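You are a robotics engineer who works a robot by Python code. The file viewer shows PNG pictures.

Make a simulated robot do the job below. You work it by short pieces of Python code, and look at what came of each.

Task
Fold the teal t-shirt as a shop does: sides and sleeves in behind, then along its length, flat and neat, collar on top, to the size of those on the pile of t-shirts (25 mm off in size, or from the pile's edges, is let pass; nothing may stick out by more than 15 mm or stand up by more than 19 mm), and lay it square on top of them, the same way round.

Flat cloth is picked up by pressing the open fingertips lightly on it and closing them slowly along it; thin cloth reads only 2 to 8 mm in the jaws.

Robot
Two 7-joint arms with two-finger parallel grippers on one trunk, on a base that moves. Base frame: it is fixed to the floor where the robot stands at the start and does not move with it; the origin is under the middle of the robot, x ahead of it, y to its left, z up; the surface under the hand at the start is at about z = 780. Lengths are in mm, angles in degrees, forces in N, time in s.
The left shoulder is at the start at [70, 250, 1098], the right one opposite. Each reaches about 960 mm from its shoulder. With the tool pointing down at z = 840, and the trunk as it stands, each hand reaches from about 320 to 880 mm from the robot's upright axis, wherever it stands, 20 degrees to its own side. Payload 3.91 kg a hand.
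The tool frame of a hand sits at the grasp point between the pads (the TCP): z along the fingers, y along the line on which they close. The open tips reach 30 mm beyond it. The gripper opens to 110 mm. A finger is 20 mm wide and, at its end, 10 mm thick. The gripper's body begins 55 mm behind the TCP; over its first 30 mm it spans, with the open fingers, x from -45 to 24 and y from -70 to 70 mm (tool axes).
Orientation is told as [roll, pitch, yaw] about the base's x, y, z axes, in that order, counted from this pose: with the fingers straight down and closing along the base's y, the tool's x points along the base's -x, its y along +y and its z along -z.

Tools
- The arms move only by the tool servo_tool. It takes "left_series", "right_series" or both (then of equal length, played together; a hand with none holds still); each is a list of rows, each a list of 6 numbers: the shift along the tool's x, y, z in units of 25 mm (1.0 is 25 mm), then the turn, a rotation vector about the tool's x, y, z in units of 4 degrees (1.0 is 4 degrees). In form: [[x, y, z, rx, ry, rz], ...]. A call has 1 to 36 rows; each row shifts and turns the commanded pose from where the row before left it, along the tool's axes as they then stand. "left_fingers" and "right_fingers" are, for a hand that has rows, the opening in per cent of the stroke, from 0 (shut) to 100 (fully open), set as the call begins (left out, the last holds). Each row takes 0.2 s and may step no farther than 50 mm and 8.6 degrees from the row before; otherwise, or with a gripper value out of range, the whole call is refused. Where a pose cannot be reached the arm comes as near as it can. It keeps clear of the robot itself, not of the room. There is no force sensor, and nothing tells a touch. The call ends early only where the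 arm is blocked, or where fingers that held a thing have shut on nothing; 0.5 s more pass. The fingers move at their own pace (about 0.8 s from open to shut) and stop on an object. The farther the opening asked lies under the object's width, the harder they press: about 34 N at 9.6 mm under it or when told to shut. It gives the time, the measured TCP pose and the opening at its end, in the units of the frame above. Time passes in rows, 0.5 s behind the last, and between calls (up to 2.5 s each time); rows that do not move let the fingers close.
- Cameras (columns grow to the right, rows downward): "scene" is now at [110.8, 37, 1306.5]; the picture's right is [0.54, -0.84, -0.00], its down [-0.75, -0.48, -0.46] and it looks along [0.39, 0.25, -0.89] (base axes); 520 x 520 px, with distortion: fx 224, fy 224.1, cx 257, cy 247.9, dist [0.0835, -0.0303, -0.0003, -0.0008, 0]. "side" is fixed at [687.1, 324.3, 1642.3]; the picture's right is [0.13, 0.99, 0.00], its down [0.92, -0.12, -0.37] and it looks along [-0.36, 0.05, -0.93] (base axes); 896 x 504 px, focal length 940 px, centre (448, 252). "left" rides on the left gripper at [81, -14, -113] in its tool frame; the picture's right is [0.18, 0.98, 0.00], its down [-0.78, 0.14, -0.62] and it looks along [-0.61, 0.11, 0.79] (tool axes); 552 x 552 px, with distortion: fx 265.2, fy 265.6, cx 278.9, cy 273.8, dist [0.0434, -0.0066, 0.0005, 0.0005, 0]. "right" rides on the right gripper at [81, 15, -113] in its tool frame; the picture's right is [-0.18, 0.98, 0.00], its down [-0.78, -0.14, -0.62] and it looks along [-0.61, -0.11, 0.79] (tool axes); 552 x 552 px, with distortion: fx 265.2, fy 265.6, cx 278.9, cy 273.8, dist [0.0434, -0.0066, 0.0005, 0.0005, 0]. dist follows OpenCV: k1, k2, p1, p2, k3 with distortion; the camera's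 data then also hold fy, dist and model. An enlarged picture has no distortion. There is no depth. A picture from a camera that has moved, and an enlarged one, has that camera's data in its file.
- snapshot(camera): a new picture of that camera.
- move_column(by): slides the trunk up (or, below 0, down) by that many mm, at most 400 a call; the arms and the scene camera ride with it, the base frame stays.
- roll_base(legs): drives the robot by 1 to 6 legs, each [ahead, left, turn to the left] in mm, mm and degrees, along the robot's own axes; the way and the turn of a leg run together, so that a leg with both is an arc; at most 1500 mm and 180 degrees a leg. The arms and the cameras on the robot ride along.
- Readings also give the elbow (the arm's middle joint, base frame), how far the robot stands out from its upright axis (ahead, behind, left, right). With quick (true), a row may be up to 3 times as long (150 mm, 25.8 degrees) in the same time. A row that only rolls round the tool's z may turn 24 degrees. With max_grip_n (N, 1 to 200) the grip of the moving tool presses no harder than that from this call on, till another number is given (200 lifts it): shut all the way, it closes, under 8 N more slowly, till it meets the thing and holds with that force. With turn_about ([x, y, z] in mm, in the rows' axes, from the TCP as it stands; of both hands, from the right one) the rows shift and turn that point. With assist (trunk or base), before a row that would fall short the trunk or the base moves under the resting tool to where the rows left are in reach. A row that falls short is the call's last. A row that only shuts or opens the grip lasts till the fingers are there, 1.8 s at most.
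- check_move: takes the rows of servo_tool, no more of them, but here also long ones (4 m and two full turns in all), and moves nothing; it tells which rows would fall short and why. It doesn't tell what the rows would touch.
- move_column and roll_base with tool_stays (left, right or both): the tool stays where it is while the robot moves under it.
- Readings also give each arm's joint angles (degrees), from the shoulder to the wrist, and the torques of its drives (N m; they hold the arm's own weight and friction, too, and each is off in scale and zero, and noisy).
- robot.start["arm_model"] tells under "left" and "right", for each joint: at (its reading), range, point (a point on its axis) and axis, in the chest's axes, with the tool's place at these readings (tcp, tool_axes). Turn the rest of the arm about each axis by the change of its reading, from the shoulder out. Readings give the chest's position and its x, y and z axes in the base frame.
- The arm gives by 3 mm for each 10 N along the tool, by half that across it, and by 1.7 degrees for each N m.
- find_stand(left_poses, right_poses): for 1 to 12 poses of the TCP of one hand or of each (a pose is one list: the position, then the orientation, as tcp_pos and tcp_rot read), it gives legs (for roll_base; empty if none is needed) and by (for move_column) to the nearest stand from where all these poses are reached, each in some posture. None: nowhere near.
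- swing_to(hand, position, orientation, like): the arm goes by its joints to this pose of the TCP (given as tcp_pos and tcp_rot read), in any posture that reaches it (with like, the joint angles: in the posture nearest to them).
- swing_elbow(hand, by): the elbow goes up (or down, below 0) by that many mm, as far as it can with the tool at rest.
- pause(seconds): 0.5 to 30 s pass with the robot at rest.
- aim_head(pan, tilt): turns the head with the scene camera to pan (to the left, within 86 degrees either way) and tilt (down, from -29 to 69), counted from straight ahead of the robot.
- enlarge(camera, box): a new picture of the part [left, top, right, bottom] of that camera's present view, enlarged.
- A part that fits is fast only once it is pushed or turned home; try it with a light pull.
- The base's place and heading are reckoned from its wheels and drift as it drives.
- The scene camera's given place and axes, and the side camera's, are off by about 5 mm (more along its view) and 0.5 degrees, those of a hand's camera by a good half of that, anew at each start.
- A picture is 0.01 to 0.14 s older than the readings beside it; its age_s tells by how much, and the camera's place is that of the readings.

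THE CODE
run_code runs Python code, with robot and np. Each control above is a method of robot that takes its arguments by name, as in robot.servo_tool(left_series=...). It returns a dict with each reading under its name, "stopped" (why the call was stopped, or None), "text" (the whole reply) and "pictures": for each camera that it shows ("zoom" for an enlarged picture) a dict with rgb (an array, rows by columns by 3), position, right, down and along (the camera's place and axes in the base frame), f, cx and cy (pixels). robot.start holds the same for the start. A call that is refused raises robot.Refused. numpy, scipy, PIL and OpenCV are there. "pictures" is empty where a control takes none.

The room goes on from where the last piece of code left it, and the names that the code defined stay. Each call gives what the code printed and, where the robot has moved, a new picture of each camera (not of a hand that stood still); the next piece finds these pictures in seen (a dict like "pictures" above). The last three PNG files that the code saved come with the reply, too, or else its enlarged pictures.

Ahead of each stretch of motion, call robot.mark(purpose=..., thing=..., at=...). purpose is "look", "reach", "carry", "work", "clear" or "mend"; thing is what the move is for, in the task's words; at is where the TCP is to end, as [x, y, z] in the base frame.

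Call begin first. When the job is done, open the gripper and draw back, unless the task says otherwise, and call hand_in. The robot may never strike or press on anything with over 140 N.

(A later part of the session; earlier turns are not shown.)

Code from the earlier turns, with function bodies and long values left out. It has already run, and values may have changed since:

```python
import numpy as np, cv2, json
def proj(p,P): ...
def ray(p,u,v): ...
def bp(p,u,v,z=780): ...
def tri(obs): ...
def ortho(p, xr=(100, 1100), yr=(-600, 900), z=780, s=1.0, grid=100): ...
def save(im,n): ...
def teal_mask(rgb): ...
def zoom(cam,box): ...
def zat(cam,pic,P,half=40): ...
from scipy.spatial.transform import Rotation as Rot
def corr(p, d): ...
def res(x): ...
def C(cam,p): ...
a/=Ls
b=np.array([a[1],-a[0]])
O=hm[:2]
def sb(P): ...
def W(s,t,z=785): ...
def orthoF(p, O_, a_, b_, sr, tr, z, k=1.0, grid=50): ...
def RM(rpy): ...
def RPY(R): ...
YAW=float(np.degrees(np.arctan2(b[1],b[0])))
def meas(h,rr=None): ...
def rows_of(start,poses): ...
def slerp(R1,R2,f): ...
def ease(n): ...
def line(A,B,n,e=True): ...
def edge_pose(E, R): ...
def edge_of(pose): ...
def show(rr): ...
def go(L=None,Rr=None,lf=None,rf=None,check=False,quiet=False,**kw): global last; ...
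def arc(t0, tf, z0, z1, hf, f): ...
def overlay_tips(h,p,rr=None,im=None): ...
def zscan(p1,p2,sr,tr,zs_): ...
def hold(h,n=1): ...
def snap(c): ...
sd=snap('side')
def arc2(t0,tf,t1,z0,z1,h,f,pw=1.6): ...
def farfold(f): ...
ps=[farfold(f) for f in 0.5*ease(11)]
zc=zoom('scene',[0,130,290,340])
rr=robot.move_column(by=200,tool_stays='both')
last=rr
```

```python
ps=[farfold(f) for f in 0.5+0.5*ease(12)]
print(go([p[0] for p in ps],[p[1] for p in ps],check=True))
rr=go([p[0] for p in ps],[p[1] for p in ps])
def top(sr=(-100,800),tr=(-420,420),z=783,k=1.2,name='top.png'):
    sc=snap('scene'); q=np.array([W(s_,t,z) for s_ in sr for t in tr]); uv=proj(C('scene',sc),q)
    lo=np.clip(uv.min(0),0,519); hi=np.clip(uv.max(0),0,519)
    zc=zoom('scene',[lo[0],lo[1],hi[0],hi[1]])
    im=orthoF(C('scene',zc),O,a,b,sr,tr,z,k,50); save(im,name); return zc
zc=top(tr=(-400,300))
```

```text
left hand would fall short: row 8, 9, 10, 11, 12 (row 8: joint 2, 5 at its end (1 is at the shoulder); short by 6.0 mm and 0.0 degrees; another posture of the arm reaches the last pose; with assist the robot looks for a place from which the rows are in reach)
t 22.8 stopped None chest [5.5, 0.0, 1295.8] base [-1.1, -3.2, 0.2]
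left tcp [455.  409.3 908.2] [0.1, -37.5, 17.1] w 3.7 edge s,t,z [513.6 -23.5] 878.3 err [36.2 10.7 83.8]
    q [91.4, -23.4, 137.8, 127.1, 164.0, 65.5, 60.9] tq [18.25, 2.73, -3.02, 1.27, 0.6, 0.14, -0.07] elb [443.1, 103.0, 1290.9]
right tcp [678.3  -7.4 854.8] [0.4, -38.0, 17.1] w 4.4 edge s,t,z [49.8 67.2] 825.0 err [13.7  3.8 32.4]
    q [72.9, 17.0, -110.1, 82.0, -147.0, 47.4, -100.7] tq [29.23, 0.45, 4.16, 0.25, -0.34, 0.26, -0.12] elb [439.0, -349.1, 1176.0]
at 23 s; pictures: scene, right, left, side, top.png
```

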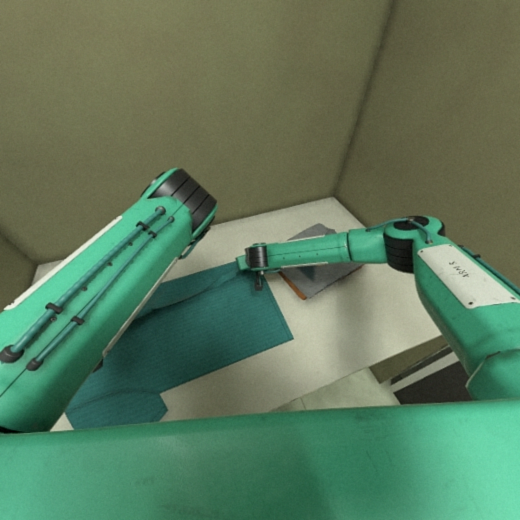

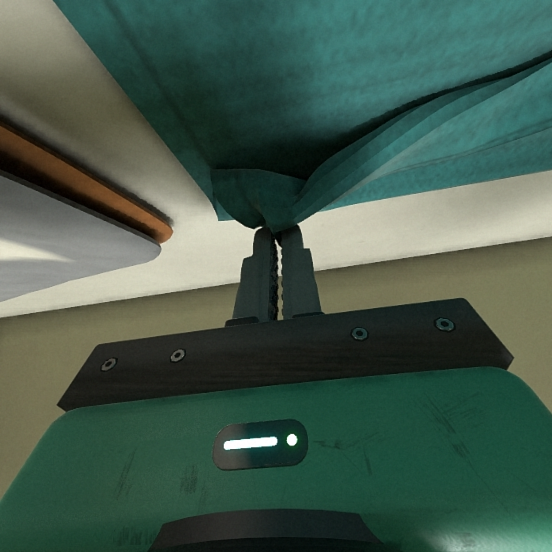

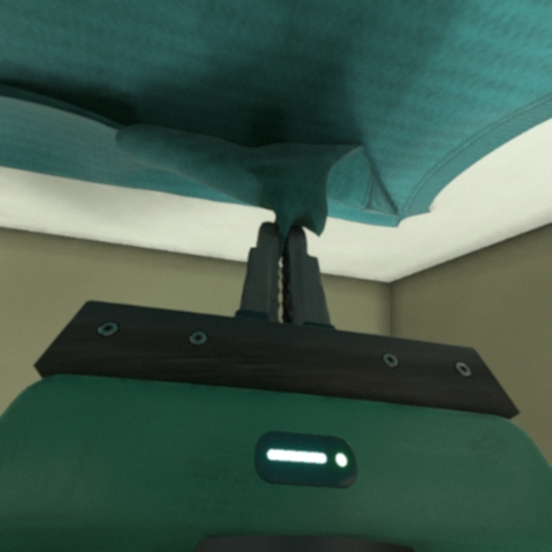

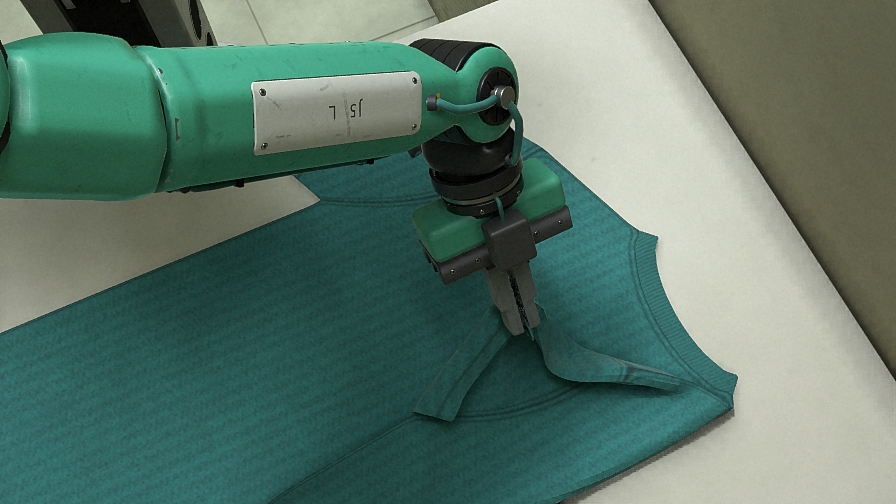

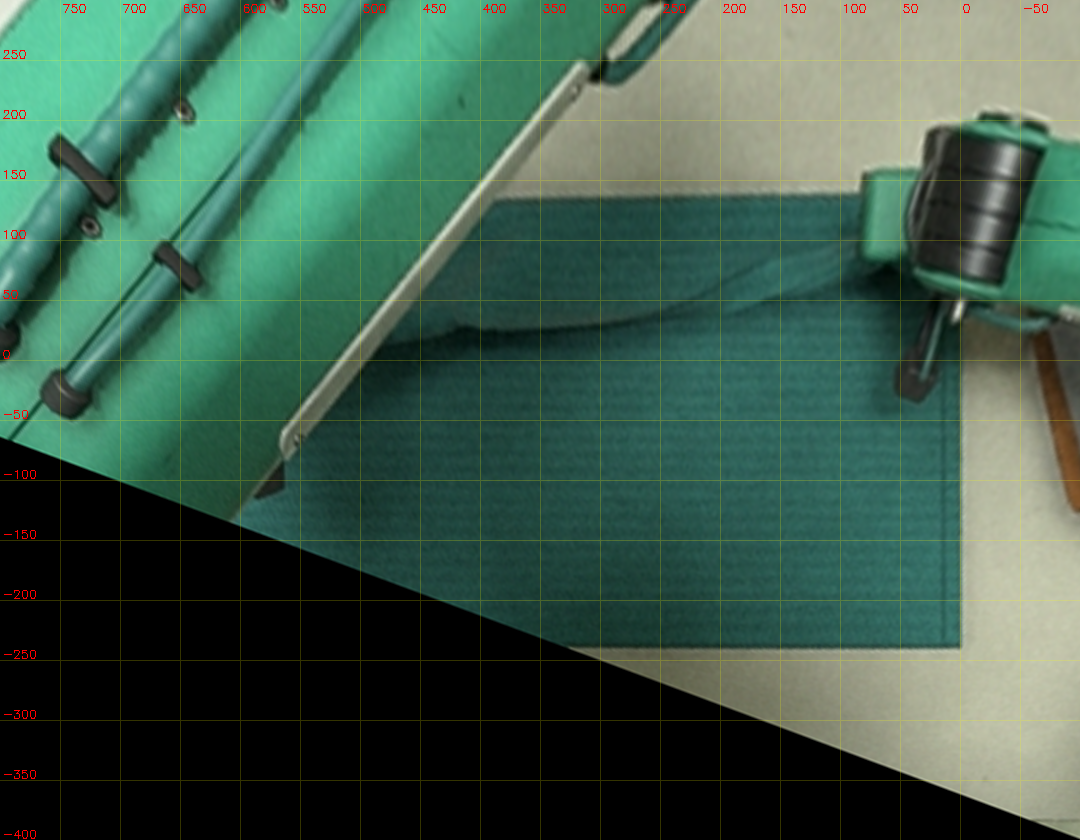

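```python
cmd={'left':meas('left'),'right':meas('right')}
print(last['text'][:400])
sd=snap('side')
save(orthoF(C('side',sd),O,a,b,(200,800),(-200,250),784,2,50),'a.png')
save(zoom('side',[380,250,800,504])['rgb'],'b.png')
save(np.hstack([orthoF(C('left',seen['left']),O,a,b,(250,800),(-100,250),784,1.3,50),orthoF(C('right',seen['right']),O,a,b,(-100,300),(-100,250),784,1.3,50)]),'c.png')
```

```text
t: 22.8
left_tcp_pos: [455.0, 409.3, 908.2]
left_tcp_rot: [0.1, -37.5, 17.1]
left_grip_width: 3.7
left_joint angles: [91.4, -23.4, 137.8, 127.1, 164.0, 65.5, 60.9]
left_joint torques: [18.25, 2.73, -3.02, 1.27, 0.6, 0.14, -0.07]
left_elbow: [443.1, 103.0, 1290.9]
left hand out of reach, approached as far as the arm can: row 8 (row 8: joint 2, 5 at its end (1 is at the shoulder); short by 6.0 mm an
at 23 s; pictures: a.png, b.png, c.png
```

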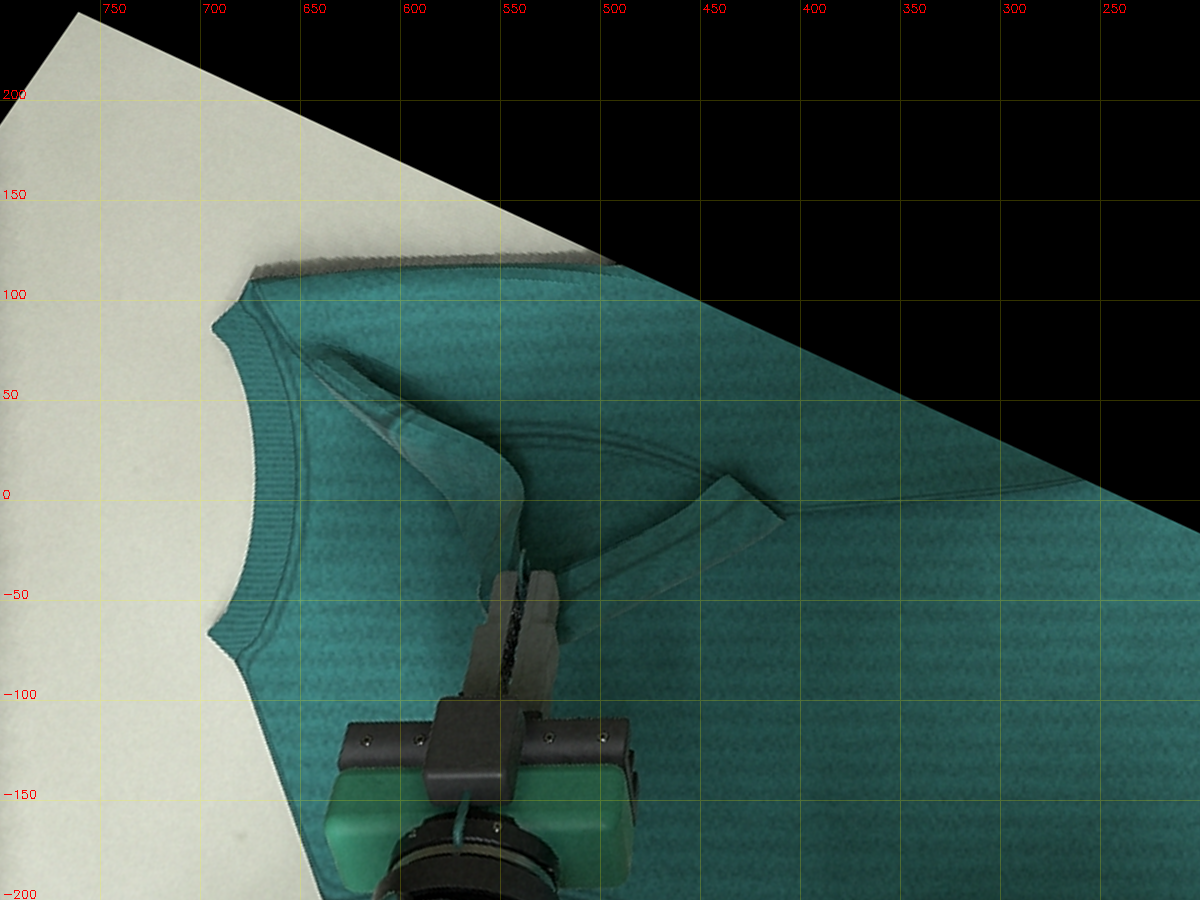

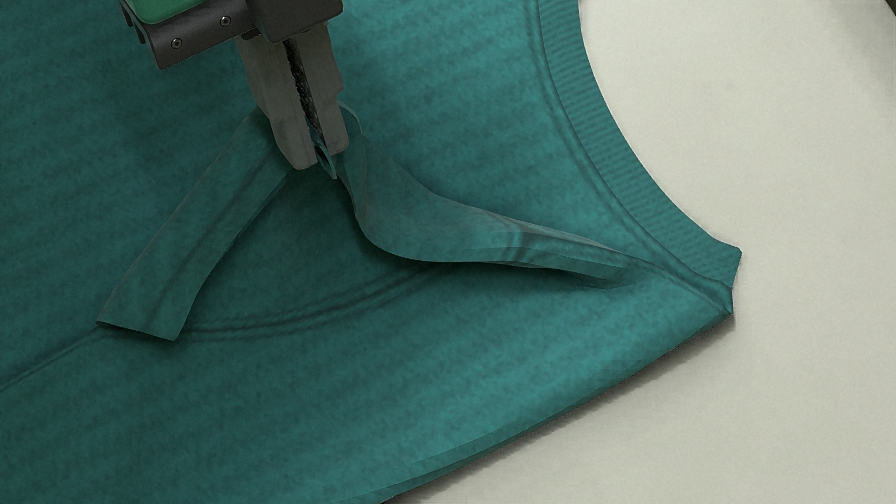

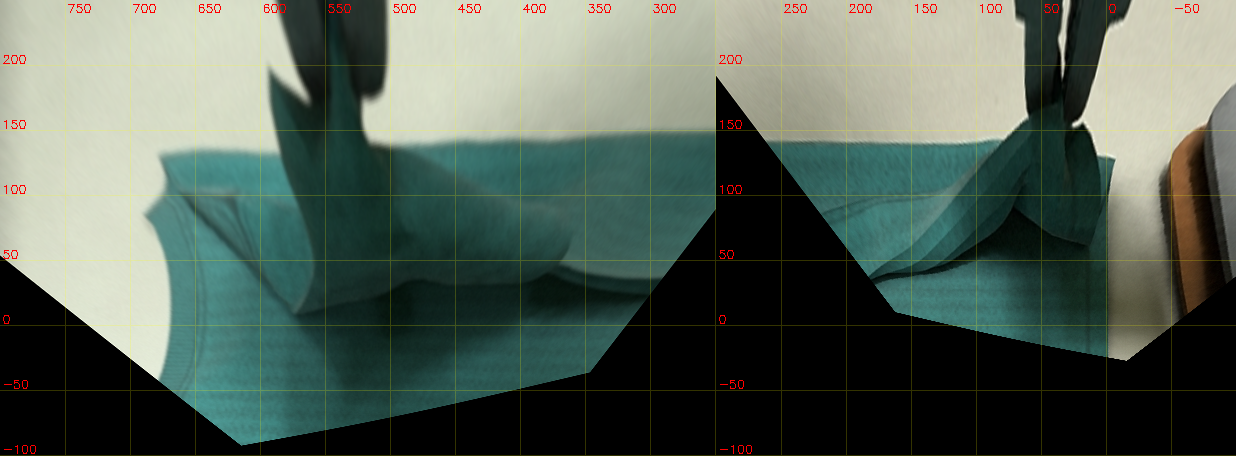

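```python
AM=robot.start['arm_model']
def fk(h,q,chest=(5,0.5,1296),head=0.):
    m=AM[h]; R=np.eye(3); p=np.zeros(3); pts=[]; axs=[]
    for i in range(7):
        P=np.array(m['point'][i]); A=np.array(m['axis'][i]); A=A/np.linalg.norm(A)
        pts.append(R@P+p); axs.append(R@A)
        Ri=Rot.from_rotvec(A*np.radians(q[i]-m['at'][i])).as_matrix()
        p=p+R@(P-Ri@P); R=R@Ri
    T=R@np.array(m['tcp'])+p; Q=R@np.array(m['tool_axes']).T
    H=Rot.from_euler('z',head,degrees=True).as_matrix(); c=np.array(chest,float)
    return H@T+c,H@Q,np.array(pts)@H.T+c,np.array(axs)@H.T
for h in ('left','right'):
    T,Q,pts,_=fk(h,last[h+'_joint angles']); print(T,RPY(Q),pts[3])
def ik(h,pose,q0,chest=(5,0.5,1296),head=0.,it=60):
    rg=np.array(AM[h]['range']); q=np.array(q0,float)
    for k in range(it):
        T,Q,pts,axs=fk(h,q,chest,head)
        e=np.r_[pose[0]-T,200*Rot.from_matrix(pose[1]@Q.T).as_rotvec()]
        if np.linalg.norm(e)<0.3: break
        J=np.vstack([np.cross(axs,T-pts).T,200*axs.T]); free=np.ones(7,bool)
        for _ in range(3):
            Jf=J*free; dq=np.degrees(Jf.T@np.linalg.solve(Jf@Jf.T+100*np.eye(6),e))
            bad=((q<=rg[:,0]+1e-6)&(dq<0))|((q>=rg[:,1]-1e-6)&(dq>0))
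            if not bad.any(): break
            free&=~bad
        dq*=min(1,20/max(1e-9,abs(dq).max())); q=np.clip(q+dq,rg[:,0],rg[:,1])
    return q,np.linalg.norm(e),pts
def postures(h,pose,chest=(5,0.5,1296),head=0.,n=60):
    rg=np.array(AM[h]['range']); rs=np.random.RandomState(0); out=[]
    for i in range(n):
        q,e,pts=ik(h,pose,rg[:,0]+rs.rand(7)*(rg[:,1]-rg[:,0]),chest,head,40)
        if e<1: out.append((q,pts,np.minimum(q-rg[:,0],rg[:,1]-q).min()))
    return sorted(out,key=lambda o:(o[0][2]))
for tilt in (40,25):
    print('tilt',tilt)
    for q,pts,mg in postures('left',edge_pose(W(514,-60,795),RM([0,-tilt,YAW]))): print(np.round(q),'elbow s,t,z',sb(pts[3]),round(pts[3][2]),round(mg))
```

```text
[453.3 409.3 912.6] [ -0.  -38.   17.2] [ 443.2  102.9 1292.5]
[677.   -7.9 860.2] [  0.3 -38.5  17.1] [ 439.9 -349.4 1177. ]
tilt 40
[  52.   72. -110.  121.   -4.  -60.  113.] elbow s,t,z [ 798.7 -232.9] 1204 23
[ 31.  72. -86. 121.  -4. -59. 105.] elbow s,t,z [ 811.1 -266.7] 1179 23
[ 26.  72. -79. 121.  -4. -59. 102.] elbow s,t,z [ 813.4 -275.5] 1173 23
[-16.  59. -27. 121.  -1. -58.  76.] elbow s,t,z [ 808.2 -387.9] 1084 23
[-21.   4.  16. 121.   6. -61.   5.] elbow s,t,z [ 542.  -559.6] 918 23
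[-19.  -2.  20. 121.   6. -62.  -2.] elbow s,t,z [ 499.6 -559.6] 913 21
[-15. -12.  28. 121.   6. -63. -16.] elbow s,t,z [ 425.6 -549. ] 912 11
[-13. -15.  31. 121.   7. -64. -19.] elbow s,t,z [ 405.1 -543.5] 914 8
[-13. -16.  32. 121.   7. -64. -20.] elbow s,t,z [ 399.2 -541.7] 915 7
[-12. -18.  33. 121.   7. -64. -23.] elbow s,t,z [ 385.9 -537.4] 916 5
[ -9. -21.  36. 121.   6. -64. -27.] elbow s,t,z [ 363.8 -528.8] 920 2
[ -9. -21.  36. 121.   6. -64. -27.] elbow s,t,z [ 363.6 -528.7] 920 2
[ -8. -23.  39. 121.   6. -65. -30.] elbow s,t,z [ 347.6 -521.6] 924 0
[ -7. -23.  39. 121.   6. -65. -31.] elbow s,t,z [ 345.6 -520.7] 925 0
[  80.  -21.  144.  121.   -2.  -70. -127.] elbow s,t,z [ 241.4 -133.3] 1214 2
[170. 117. 145. 121.  -1. -58.  82.] elbow s,t,z [ 815.6 -360. ] 1107 0
[169. 118. 146. 121.  -1. -58.  81.] elbow s,t,z [ 814.5 -365.1] 1103 1
tilt 25
[  90.   63. -147.  119. -162.   48.  -66.] elbow s,t,z [ 754.8 -163.2] 1280 0
[  88.   64. -145.  119. -161.   48.  -67.] elbow s,t,z [ 758.  -166.6] 1276 2
[  88.   64. -144.  119.   19.  -48.  112.] elbow s,t,z [ 760.3 -169. ] 1274 3
[  85.   66. -141.  119. -160.   49.  -70.] elbow s,t,z [ 766.6 -176.3] 1268 4
[  80.   68. -134.  119. -160.   50.  -74.] elbow s,t,z [ 776.4 -188.8] 1256 4
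[ 33.  73. -78. 119.  24. -57.  86.] elbow s,t,z [ 811.3 -263.1] 1185 25
[ 29.  73. -74. 119.  24. -57.  85.] elbow s,t,z [ 812.3 -268.7] 1180 25
[ -17.   40.   -6.  119. -160.   73. -139.] elbow s,t,z [ 739.9 -437.6] 997 4
[ -17.   33.   -1.  119. -162.   76. -146.] elbow s,t,z [ 706.7 -459.2] 971 2
[ -17.   28.    3.  119. -164.   78. -152.] elbow s,t,z [ 677.5 -473.2] 953 0
[ -17.   27.    3.  119. -164.   78. -152.] elbow s,t,z [ 675.1 -474.2] 951 0
[ -17.   27.    3.  119. -164.   78. -152.] elbow s,t,z [ 674.9 -474.3] 951 0
[ -17.   27.    3.  119. -164.   78. -153.] elbow s,t,z [ 674.5 -474.6] 951 0
[-10.  -3.  23. 119.   4. -84.  -6.] elbow s,t,z [ 476.  -498.9] 900 20
[-10.  -3.  24. 119.   4. -84.  -6.] elbow s,t,z [ 473.8 -498.8] 900 20
[ -7.  -8.  28. 119.   1. -84. -12.] elbow s,t,z [ 437.6 -493. ] 901 15
[ -6. -10.  29. 119.   0. -84. -15.] elbow s,t,z [ 422.2 -489.6] 902 13
[ -4. -14.  32. 119.  -2. -84. -18.] elbow s,t,z [ 398.5 -483.4] 905 9
[ -4. -14.  33. 119.  -2. -84. -19.] elbow s,t,z [ 394.8 -482.2] 906 9
[ -3. -15.  34. 119.  -2. -84. -21.] elbow s,t,z [ 385.9 -479.5] 907 8
[ -2. -17.  36. 119.  -3. -84. -23.] elbow s,t,z [ 370.9 -474.2] 911 6
[ -1. -18.  37. 119.  -4. -84. -25.] elbow s,t,z [ 360.7 -470.3] 913 5
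[ -1. -19.  38. 119.  -4. -84. -25.] elbow s,t,z [ 359.2 -469.7] 914 4
[  2. -22.  42. 119.  -6. -83. -30.] elbow s,t,z [ 332.6 -457.9] 922 1
[ 82. -23. 137. 119. 156.  58.  68.] elbow s,t,z [ 228.2 -138.6] 1234 0
[ 82. -23. 137. 119. 156.  58.  68.] elbow s,t,z [ 228.2 -138.6] 1234 0
[ 83. -23. 137. 119. 156.  58.  68.] elbow s,t,z [ 228.8 -138. ] 1235 0
[ 83. -23. 138. 119. 156.  58.  68.] elbow s,t,z [ 229.3 -137.5] 1236 0
[ 85. -20. 141. 119. 156.  56.  64.] elbow s,t,z [ 243.8 -124. ] 1251 3
[ 87. -18. 143. 119. 157.  55.  61.] elbow s,t,z [ 254.3 -115.6] 1261 4
[ 88. -16. 145. 119. 157.  54.  58.] elbow s,t,z [ 264.4 -108.3] 1270 2
[ 89. -15. 146. 119. 157.  54.  57.] elbow s,t,z [ 269.  -105.3] 1274 1
[ 89. -15. 147. 119. 157.  54.  56.] elbow s,t,z [ 272.1 -103.2] 1276 0
[ 90. -14. 147. 119. 157.  53.  55.] elbow s,t,z [ 274.6 -101.7] 1278 0
at 23 s; pictures: none, as the robot has not moved
```

```python
_go=go
def go(L=None,Rr=None,force=False,**kw):
    if kw.get('check'): return _go(L,Rr,**kw)
    if not force:
        t=_go(L,Rr,check=True)
        if 'every row is in reach' not in t: raise RuntimeError(t)
    return _go(L,Rr,**kw)
def path(keys,n,smooth=0.12,yaw=None,e=True):
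    # keys: rows of (s,t,z,tilt[,yaw]); resampled along length with rounded corners
    K=np.array(keys,float); d=np.r_[0,np.cumsum(np.linalg.norm(np.diff(K[:,:3],axis=0),axis=1)+1e-6)]; u=d/d[-1]
    return K,u
def keyed(keys,us,n,sm=0.05,e=True):
    K=np.array(keys,float); out=[]
    for f in (ease(n) if e else np.arange(1,n+1)/n):
        w=min(sm,f,1-f); ff=np.linspace(f-w,f+w,9)
        v=np.array([np.interp(ff,us,K[:,j]).mean() for j in range(K.shape[1])])
        out.append(P_(*v))
    return out
def P_(s_,t,z,tilt,dyaw=0): return edge_pose(W(s_,t,z),RM([0,-tilt,YAW+dyaw]))
Lb=keyed([(513.6,-23.5,878,37.5),(513,105,1000,32),(512,175,970,30)],[0,0.7,1],12)
Rb=keyed([(49.8,67.2,825,38),(50,122,878,33),(50,158,858,31)],[0,0.7,1],12)
Lf=keyed([(512,175,970,30),(512,150,986,30),(514,-46,796,26)],[0,0.12,1],14)
Rf=keyed([(50,158,858,31),(50,141,869,32),(50,61,793,40)],[0,0.12,1],14)
print(go(Lb+Lf,Rb+Rf,check=True))
robot.mark(purpose='mend',thing='teal t-shirt: ease the far fold back',at=Lb[-1][0].tolist())
rr=go(Lb,Rb)
zc=top(tr=(-400,300))
```

```text
every row is in reach
t 26.0 stopped None chest [6.3, 0.5, 1297.3] base [-1.1, -3.2, 0.2]
left tcp [ 649.3  467.8 1001.2] [-0.1, -30.1, 17.1] w 3.7 edge s,t,z [512.1 175.5] 970.2 err [0.3 0.3 0.2]
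    q [109.9, -11.0, 137.2, 98.3, 115.1, 36.2, 92.0] tq [22.89, 2.63, -3.47, -3.25, 0.32, -0.39, -0.02] elb [447.1, 187.0, 1418.1]
right tcp [768.9  21.7 889. ] [-0.3, -31.0, 17.1] w 4.4 edge s,t,z [ 50.5 158.6] 858.1 err [0.4 0.8 0.1]
    q [76.9, 6.1, -107.9, 58.6, -118.7, 44.8, -126.4] tq [33.59, 0.31, 3.33, -1.26, -0.34, -0.15, -0.07] elb [458.0, -273.1, 1201.1]
at 26 s; pictures: scene, right, left, side, top.png
```

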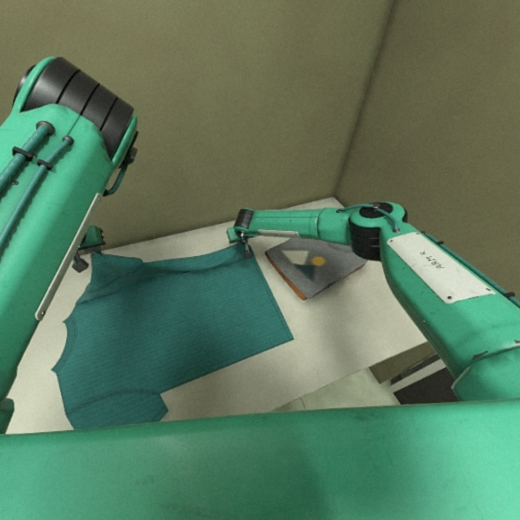

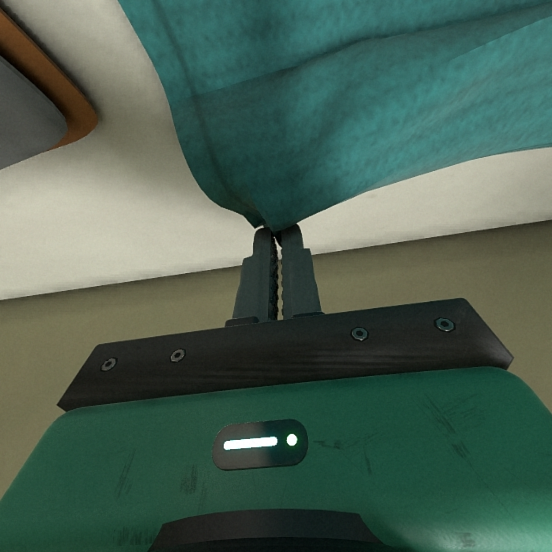

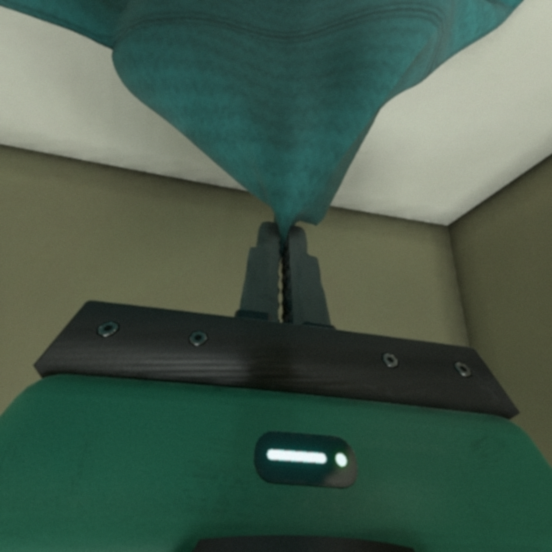

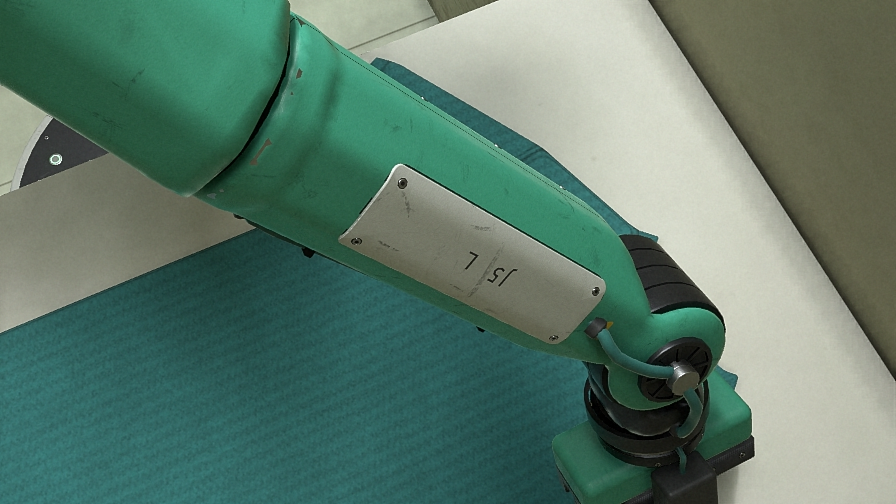

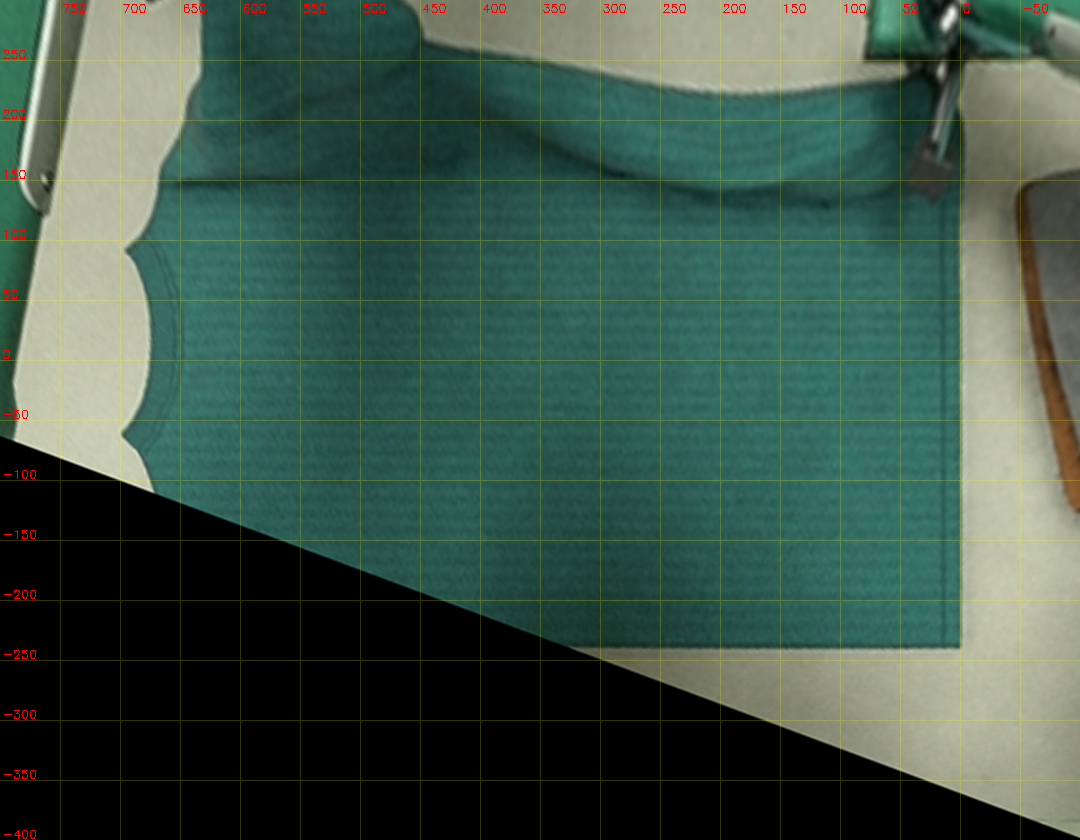

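```python
Lf=keyed([(512,175,970,30),(512,143,972,30),(514,-26,808,26)],[0,0.13,1],13)
Rf=keyed([(50,158,858,31),(50,139,860,32),(50,74,800,40)],[0,0.13,1],13)
robot.mark(purpose='work',thing='teal t-shirt: fold far side and sleeve in',at=Lf[-1][0].tolist())
rr=go(Lf,Rf)
zc=top(tr=(-300,300))
sd=snap('side')
save(orthoF(C('side',sd),O,a,b,(200,800),(-200,250),784,2,50),'a.png')
```

```text
t 29.4 stopped None chest [5.7, 0.3, 1298.6] base [-1.1, -3.2, 0.2]
left tcp [458.8 410.  839.1] [-0.2, -25.8, 17.2] w 3.7 edge s,t,z [513. -26.] 807.7 err [ 0.4 -0.8 -0.2]
    q [88.5, -18.6, 140.6, 116.4, 153.4, 53.7, 64.8] tq [18.94, 2.37, -3.43, 1.08, 0.36, 0.0, -0.06] elb [452.9, 135.2, 1272.9]
right tcp [683.7  -5.1 829.3] [-0.2, -39.7, 16.9] w 4.1 edge s,t,z [50.  73.9] 799.8 err [ 0.   0.2 -0.1]
    q [69.9, 15.3, -110.4, 77.8, -151.9, 45.7, -98.2] tq [29.42, 0.56, 3.77, 0.79, -0.41, 0.27, -0.09] elb [434.9, -336.9, 1157.9]
at 30 s; pictures: scene, right, left, side, top.png, a.png
```

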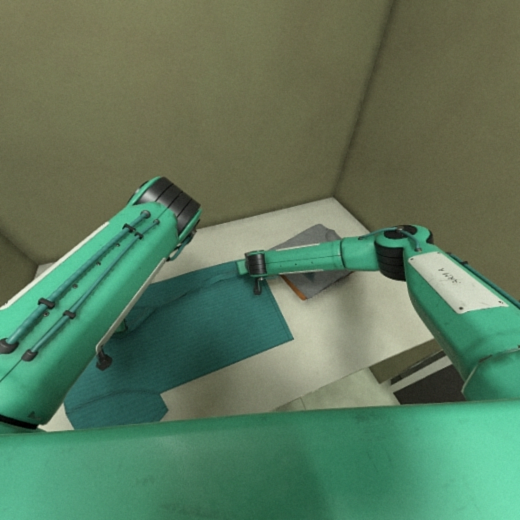

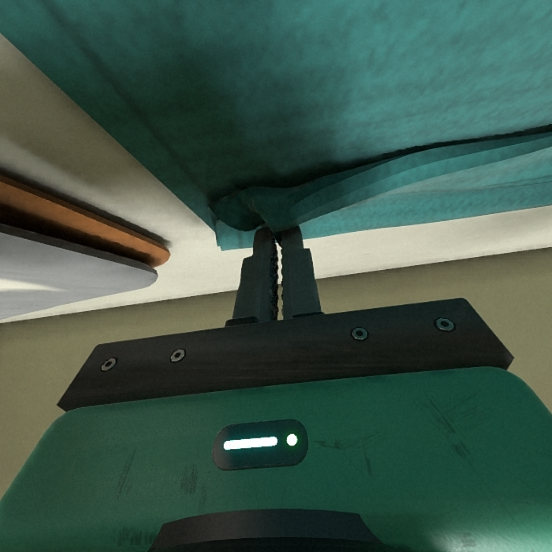

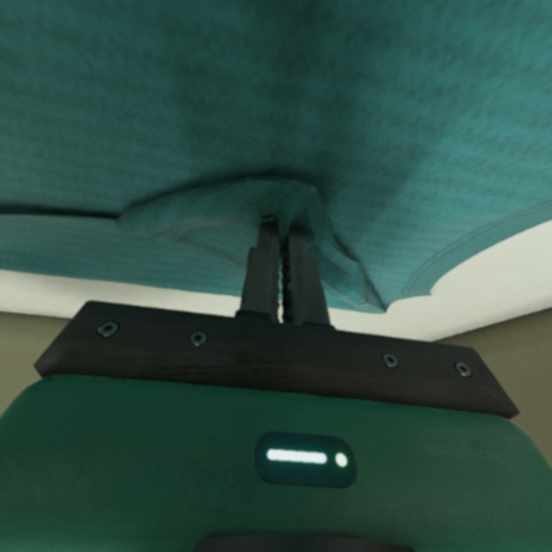

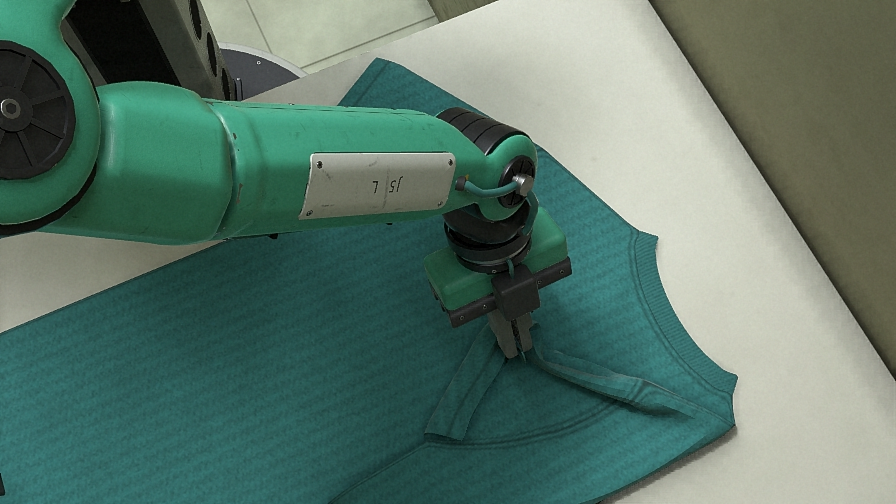

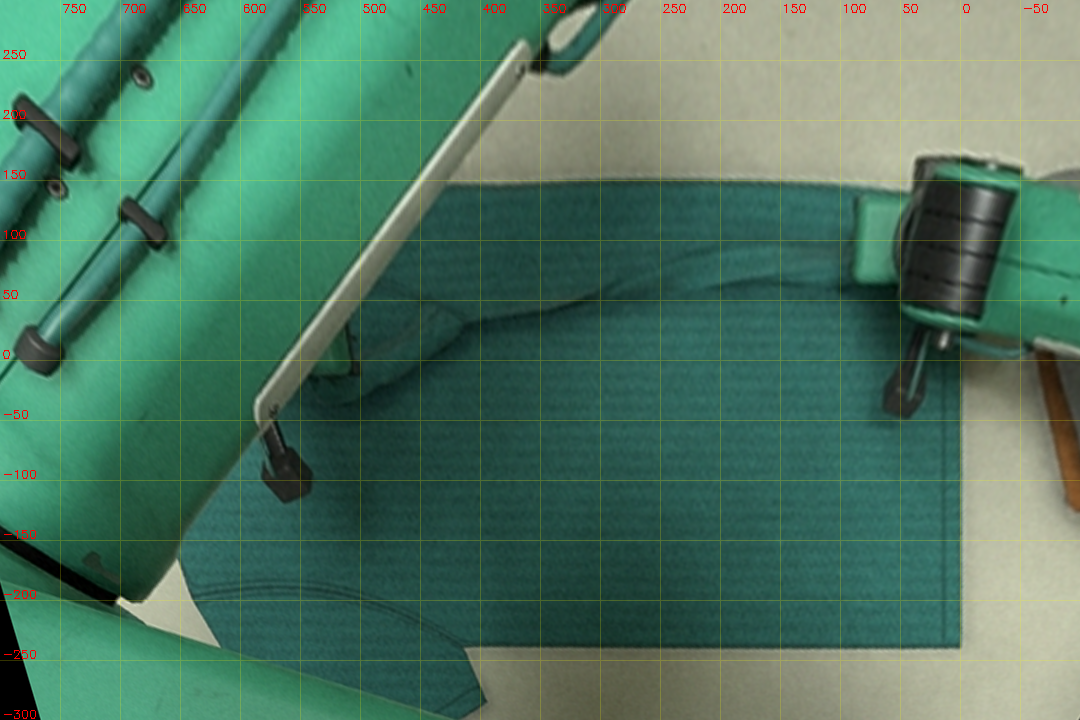

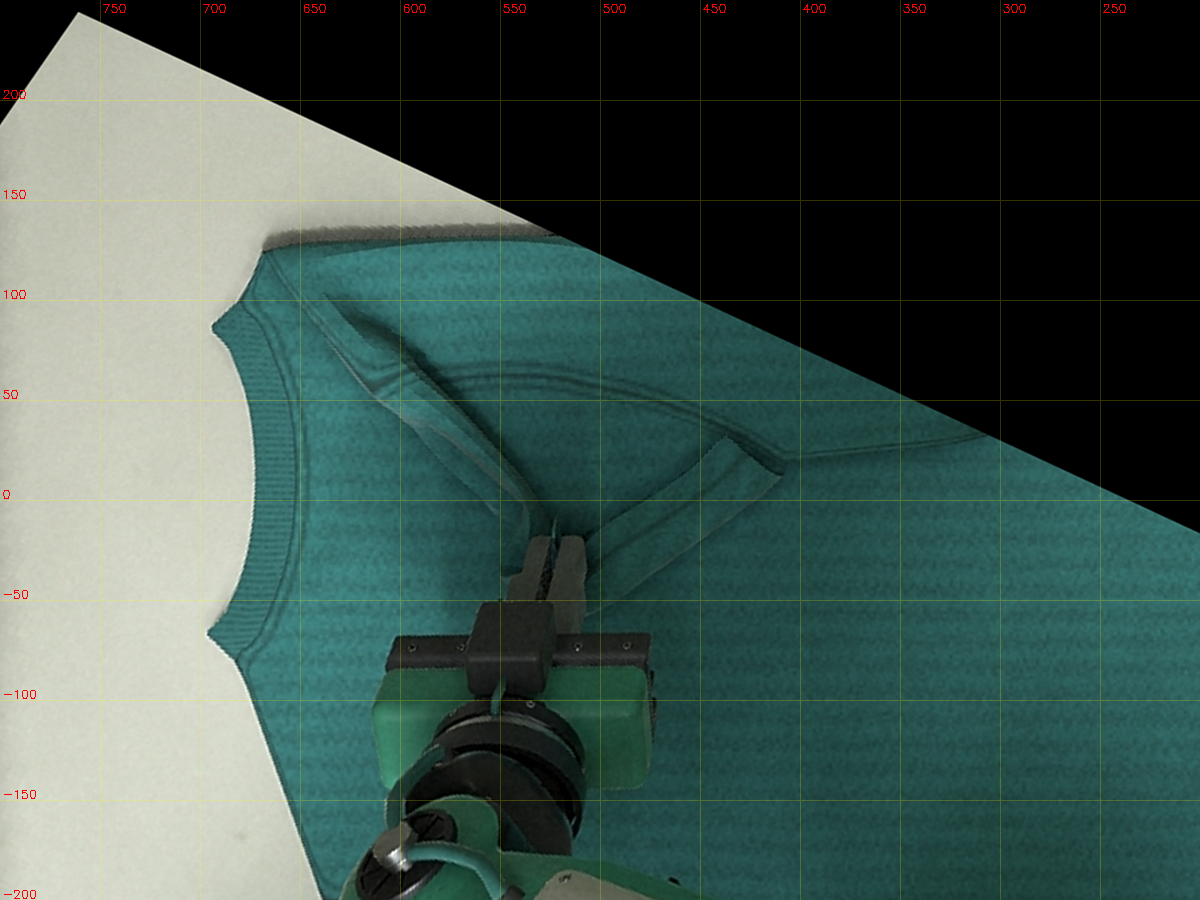

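```python
Lb=keyed([(514,-26,808,26),(522,125,965,30),(527,200,945,30)],[0,0.7,1],11)
Rb=keyed([(50,74,800,40),(50,132,864,33),(50,165,852,31)],[0,0.7,1],11)
Lf=keyed([(527,200,945,30),(527,150,948,30),(527,-6,806,30)],[0,0.2,1],13)
Rf=keyed([(50,165,852,31),(50,139,858,32),(50,72,799,40)],[0,0.2,1],13)
robot.mark(purpose='mend',thing='teal t-shirt: widen the far fold at the shoulder',at=Lf[-1][0].tolist())
rr=go(Lb+Lf,Rb+Rf)
zc=top(tr=(-300,300))
sd=snap('side')
save(orthoF(C('side',sd),O,a,b,(200,800),(-200,250),784,2,50),'a.png')
```

```text
t 35.0 stopped None chest [5.8, 0.2, 1293.3] base [-1.1, -3.2, 0.2]
left tcp [471.6 428.7 837.1] [-0.1, -30.0, 17.0] w 3.7 edge s,t,z [527.2  -5.9] 806.1 err [0.  0.2 0.1]
    q [87.2, -17.1, 139.0, 115.1, 156.7, 56.4, 62.8] tq [19.1, 3.64, -3.28, 0.62, 0.37, -0.06, -0.01] elb [454.8, 145.1, 1258.9]
right tcp [681.8  -5.4 828.6] [-0.2, -39.9, 17.0] w 4.4 edge s,t,z [50.3 72.1] 799.2 err [0.  0.5 0.2]
    q [71.5, 15.2, -112.3, 78.9, -151.6, 45.5, -96.2] tq [30.28, 0.49, 3.82, 0.2, -0.34, 0.17, -0.14] elb [438.1, -337.1, 1161.9]
at 35 s; pictures: scene, left, side, top.png, a.png
```

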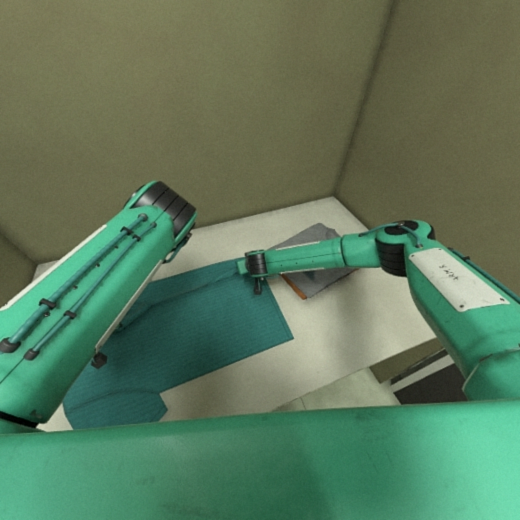

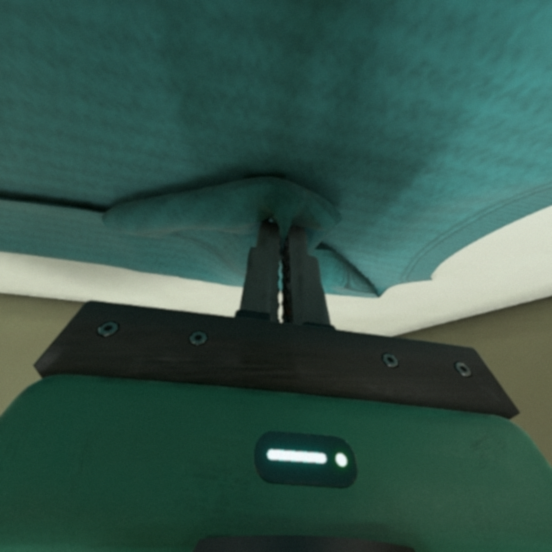

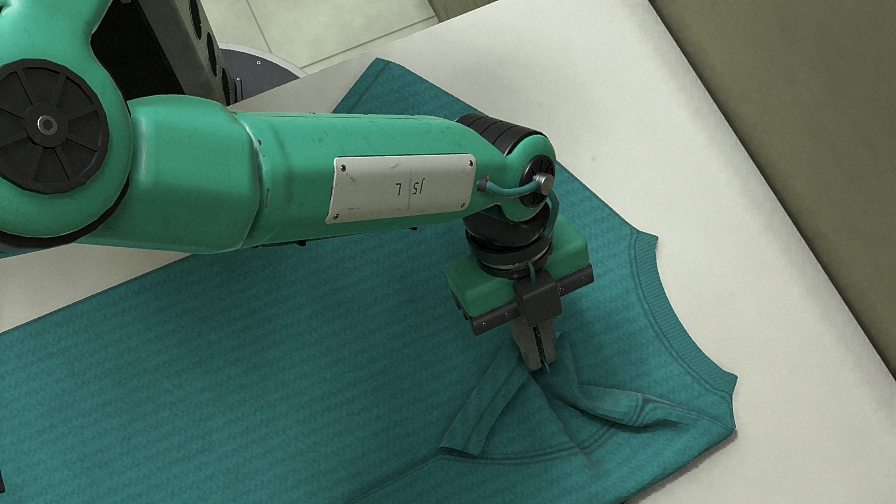

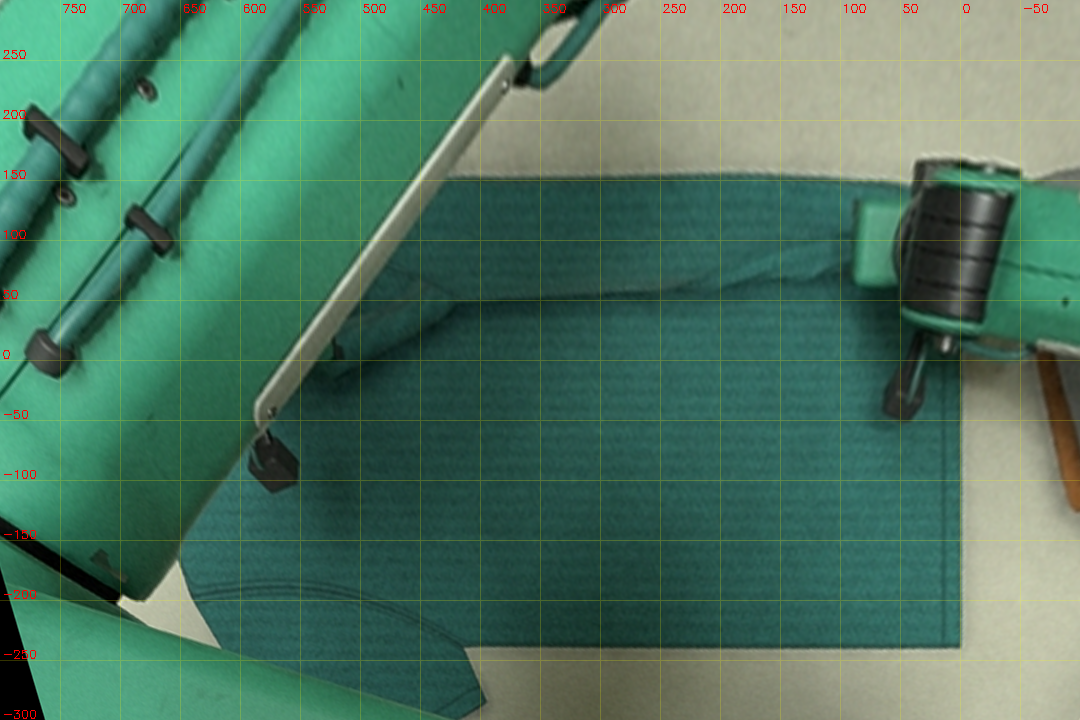

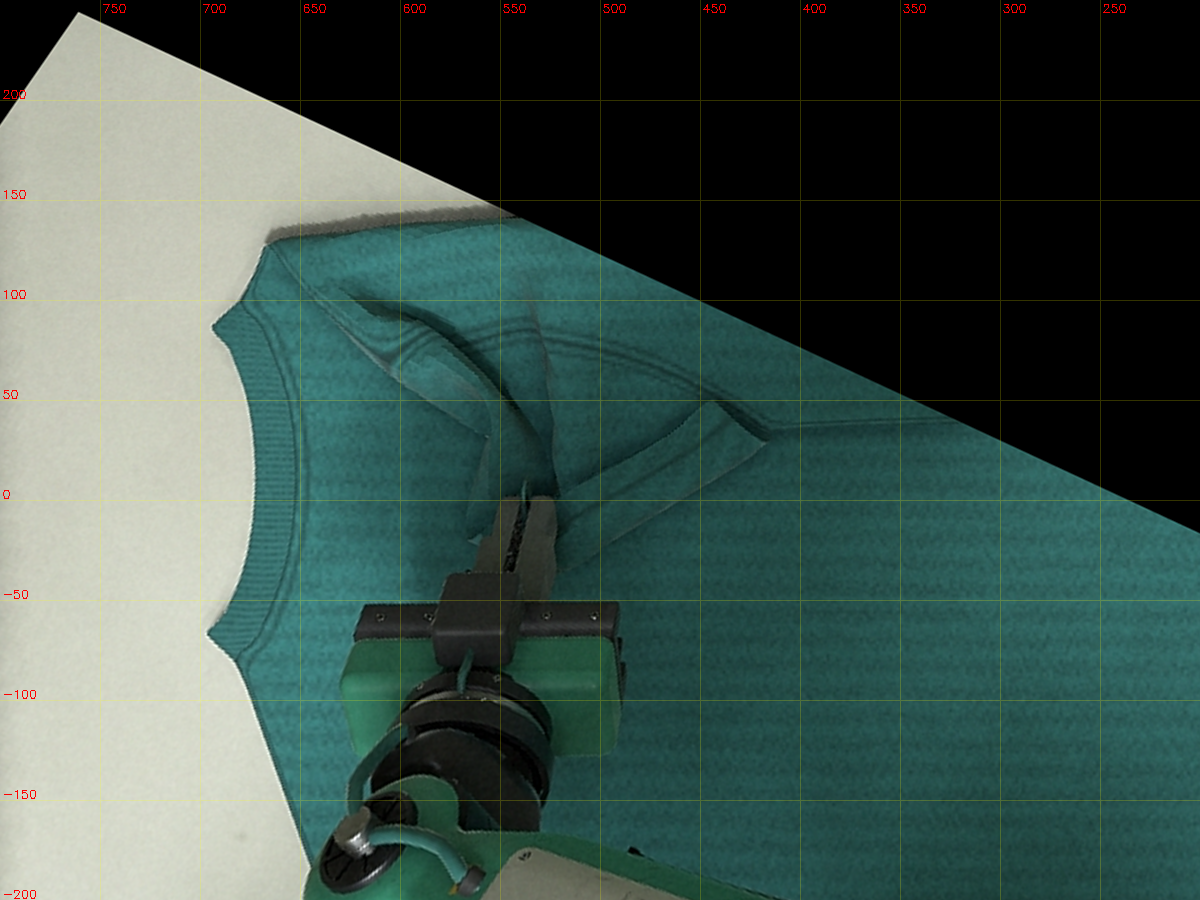

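```python
robot.mark(purpose='work',thing='teal t-shirt: lay far side and sleeve flat',at=P_(522,-24,794,30)[0].tolist())
rr=go(line(cmd['left'],P_(522,-24,794,30),3),line(cmd['right'],P_(48,57,790,40),3),quiet=True)
save(zoom('side',[380,270,760,504])['rgb'],'b.png')
robot.mark(purpose='clear',thing='teal t-shirt: far side',at=P_(522,-24,794,30)[0].tolist())
rr=go(line(cmd['left'],P_(516,-28,794,30),3),line(cmd['right'],P_(38,53,790,40),3),lf=85,rf=62)
save(zoom('side',[380,270,760,504])['rgb'],'c.png')
```

```text
t 37.7 stopped None chest [5.5, -0.1, 1293.3] base [-1.1, -3.2, 0.2]
left tcp [454.3 411.4 825. ] [0.0, -29.8, 17.0] w 93.8 edge s,t,z [515.8 -27.7] 794.0 err [ 0.5 -0.1  0. ]
    q [85.2, -19.2, 140.3, 116.6, 160.6, 57.6, 61.6] tq [18.1, 3.54, -3.03, 0.95, 0.52, 0.11, -0.08] elb [449.1, 129.9, 1246.9]
right tcp [667.4 -23.  819.7] [-0.2, -39.8, 16.9] w 68.3 edge s,t,z [37.7 53.1] 790.3 err [ 0.2 -0.1  0.3]
    q [70.5, 17.8, -112.7, 81.8, -154.3, 45.9, -94.7] tq [29.15, 0.34, 3.77, 0.62, -0.37, 0.26, -0.14] elb [431.9, -355.0, 1158.0]
at 38 s; pictures: scene, right, left, side, b.png, c.png
```

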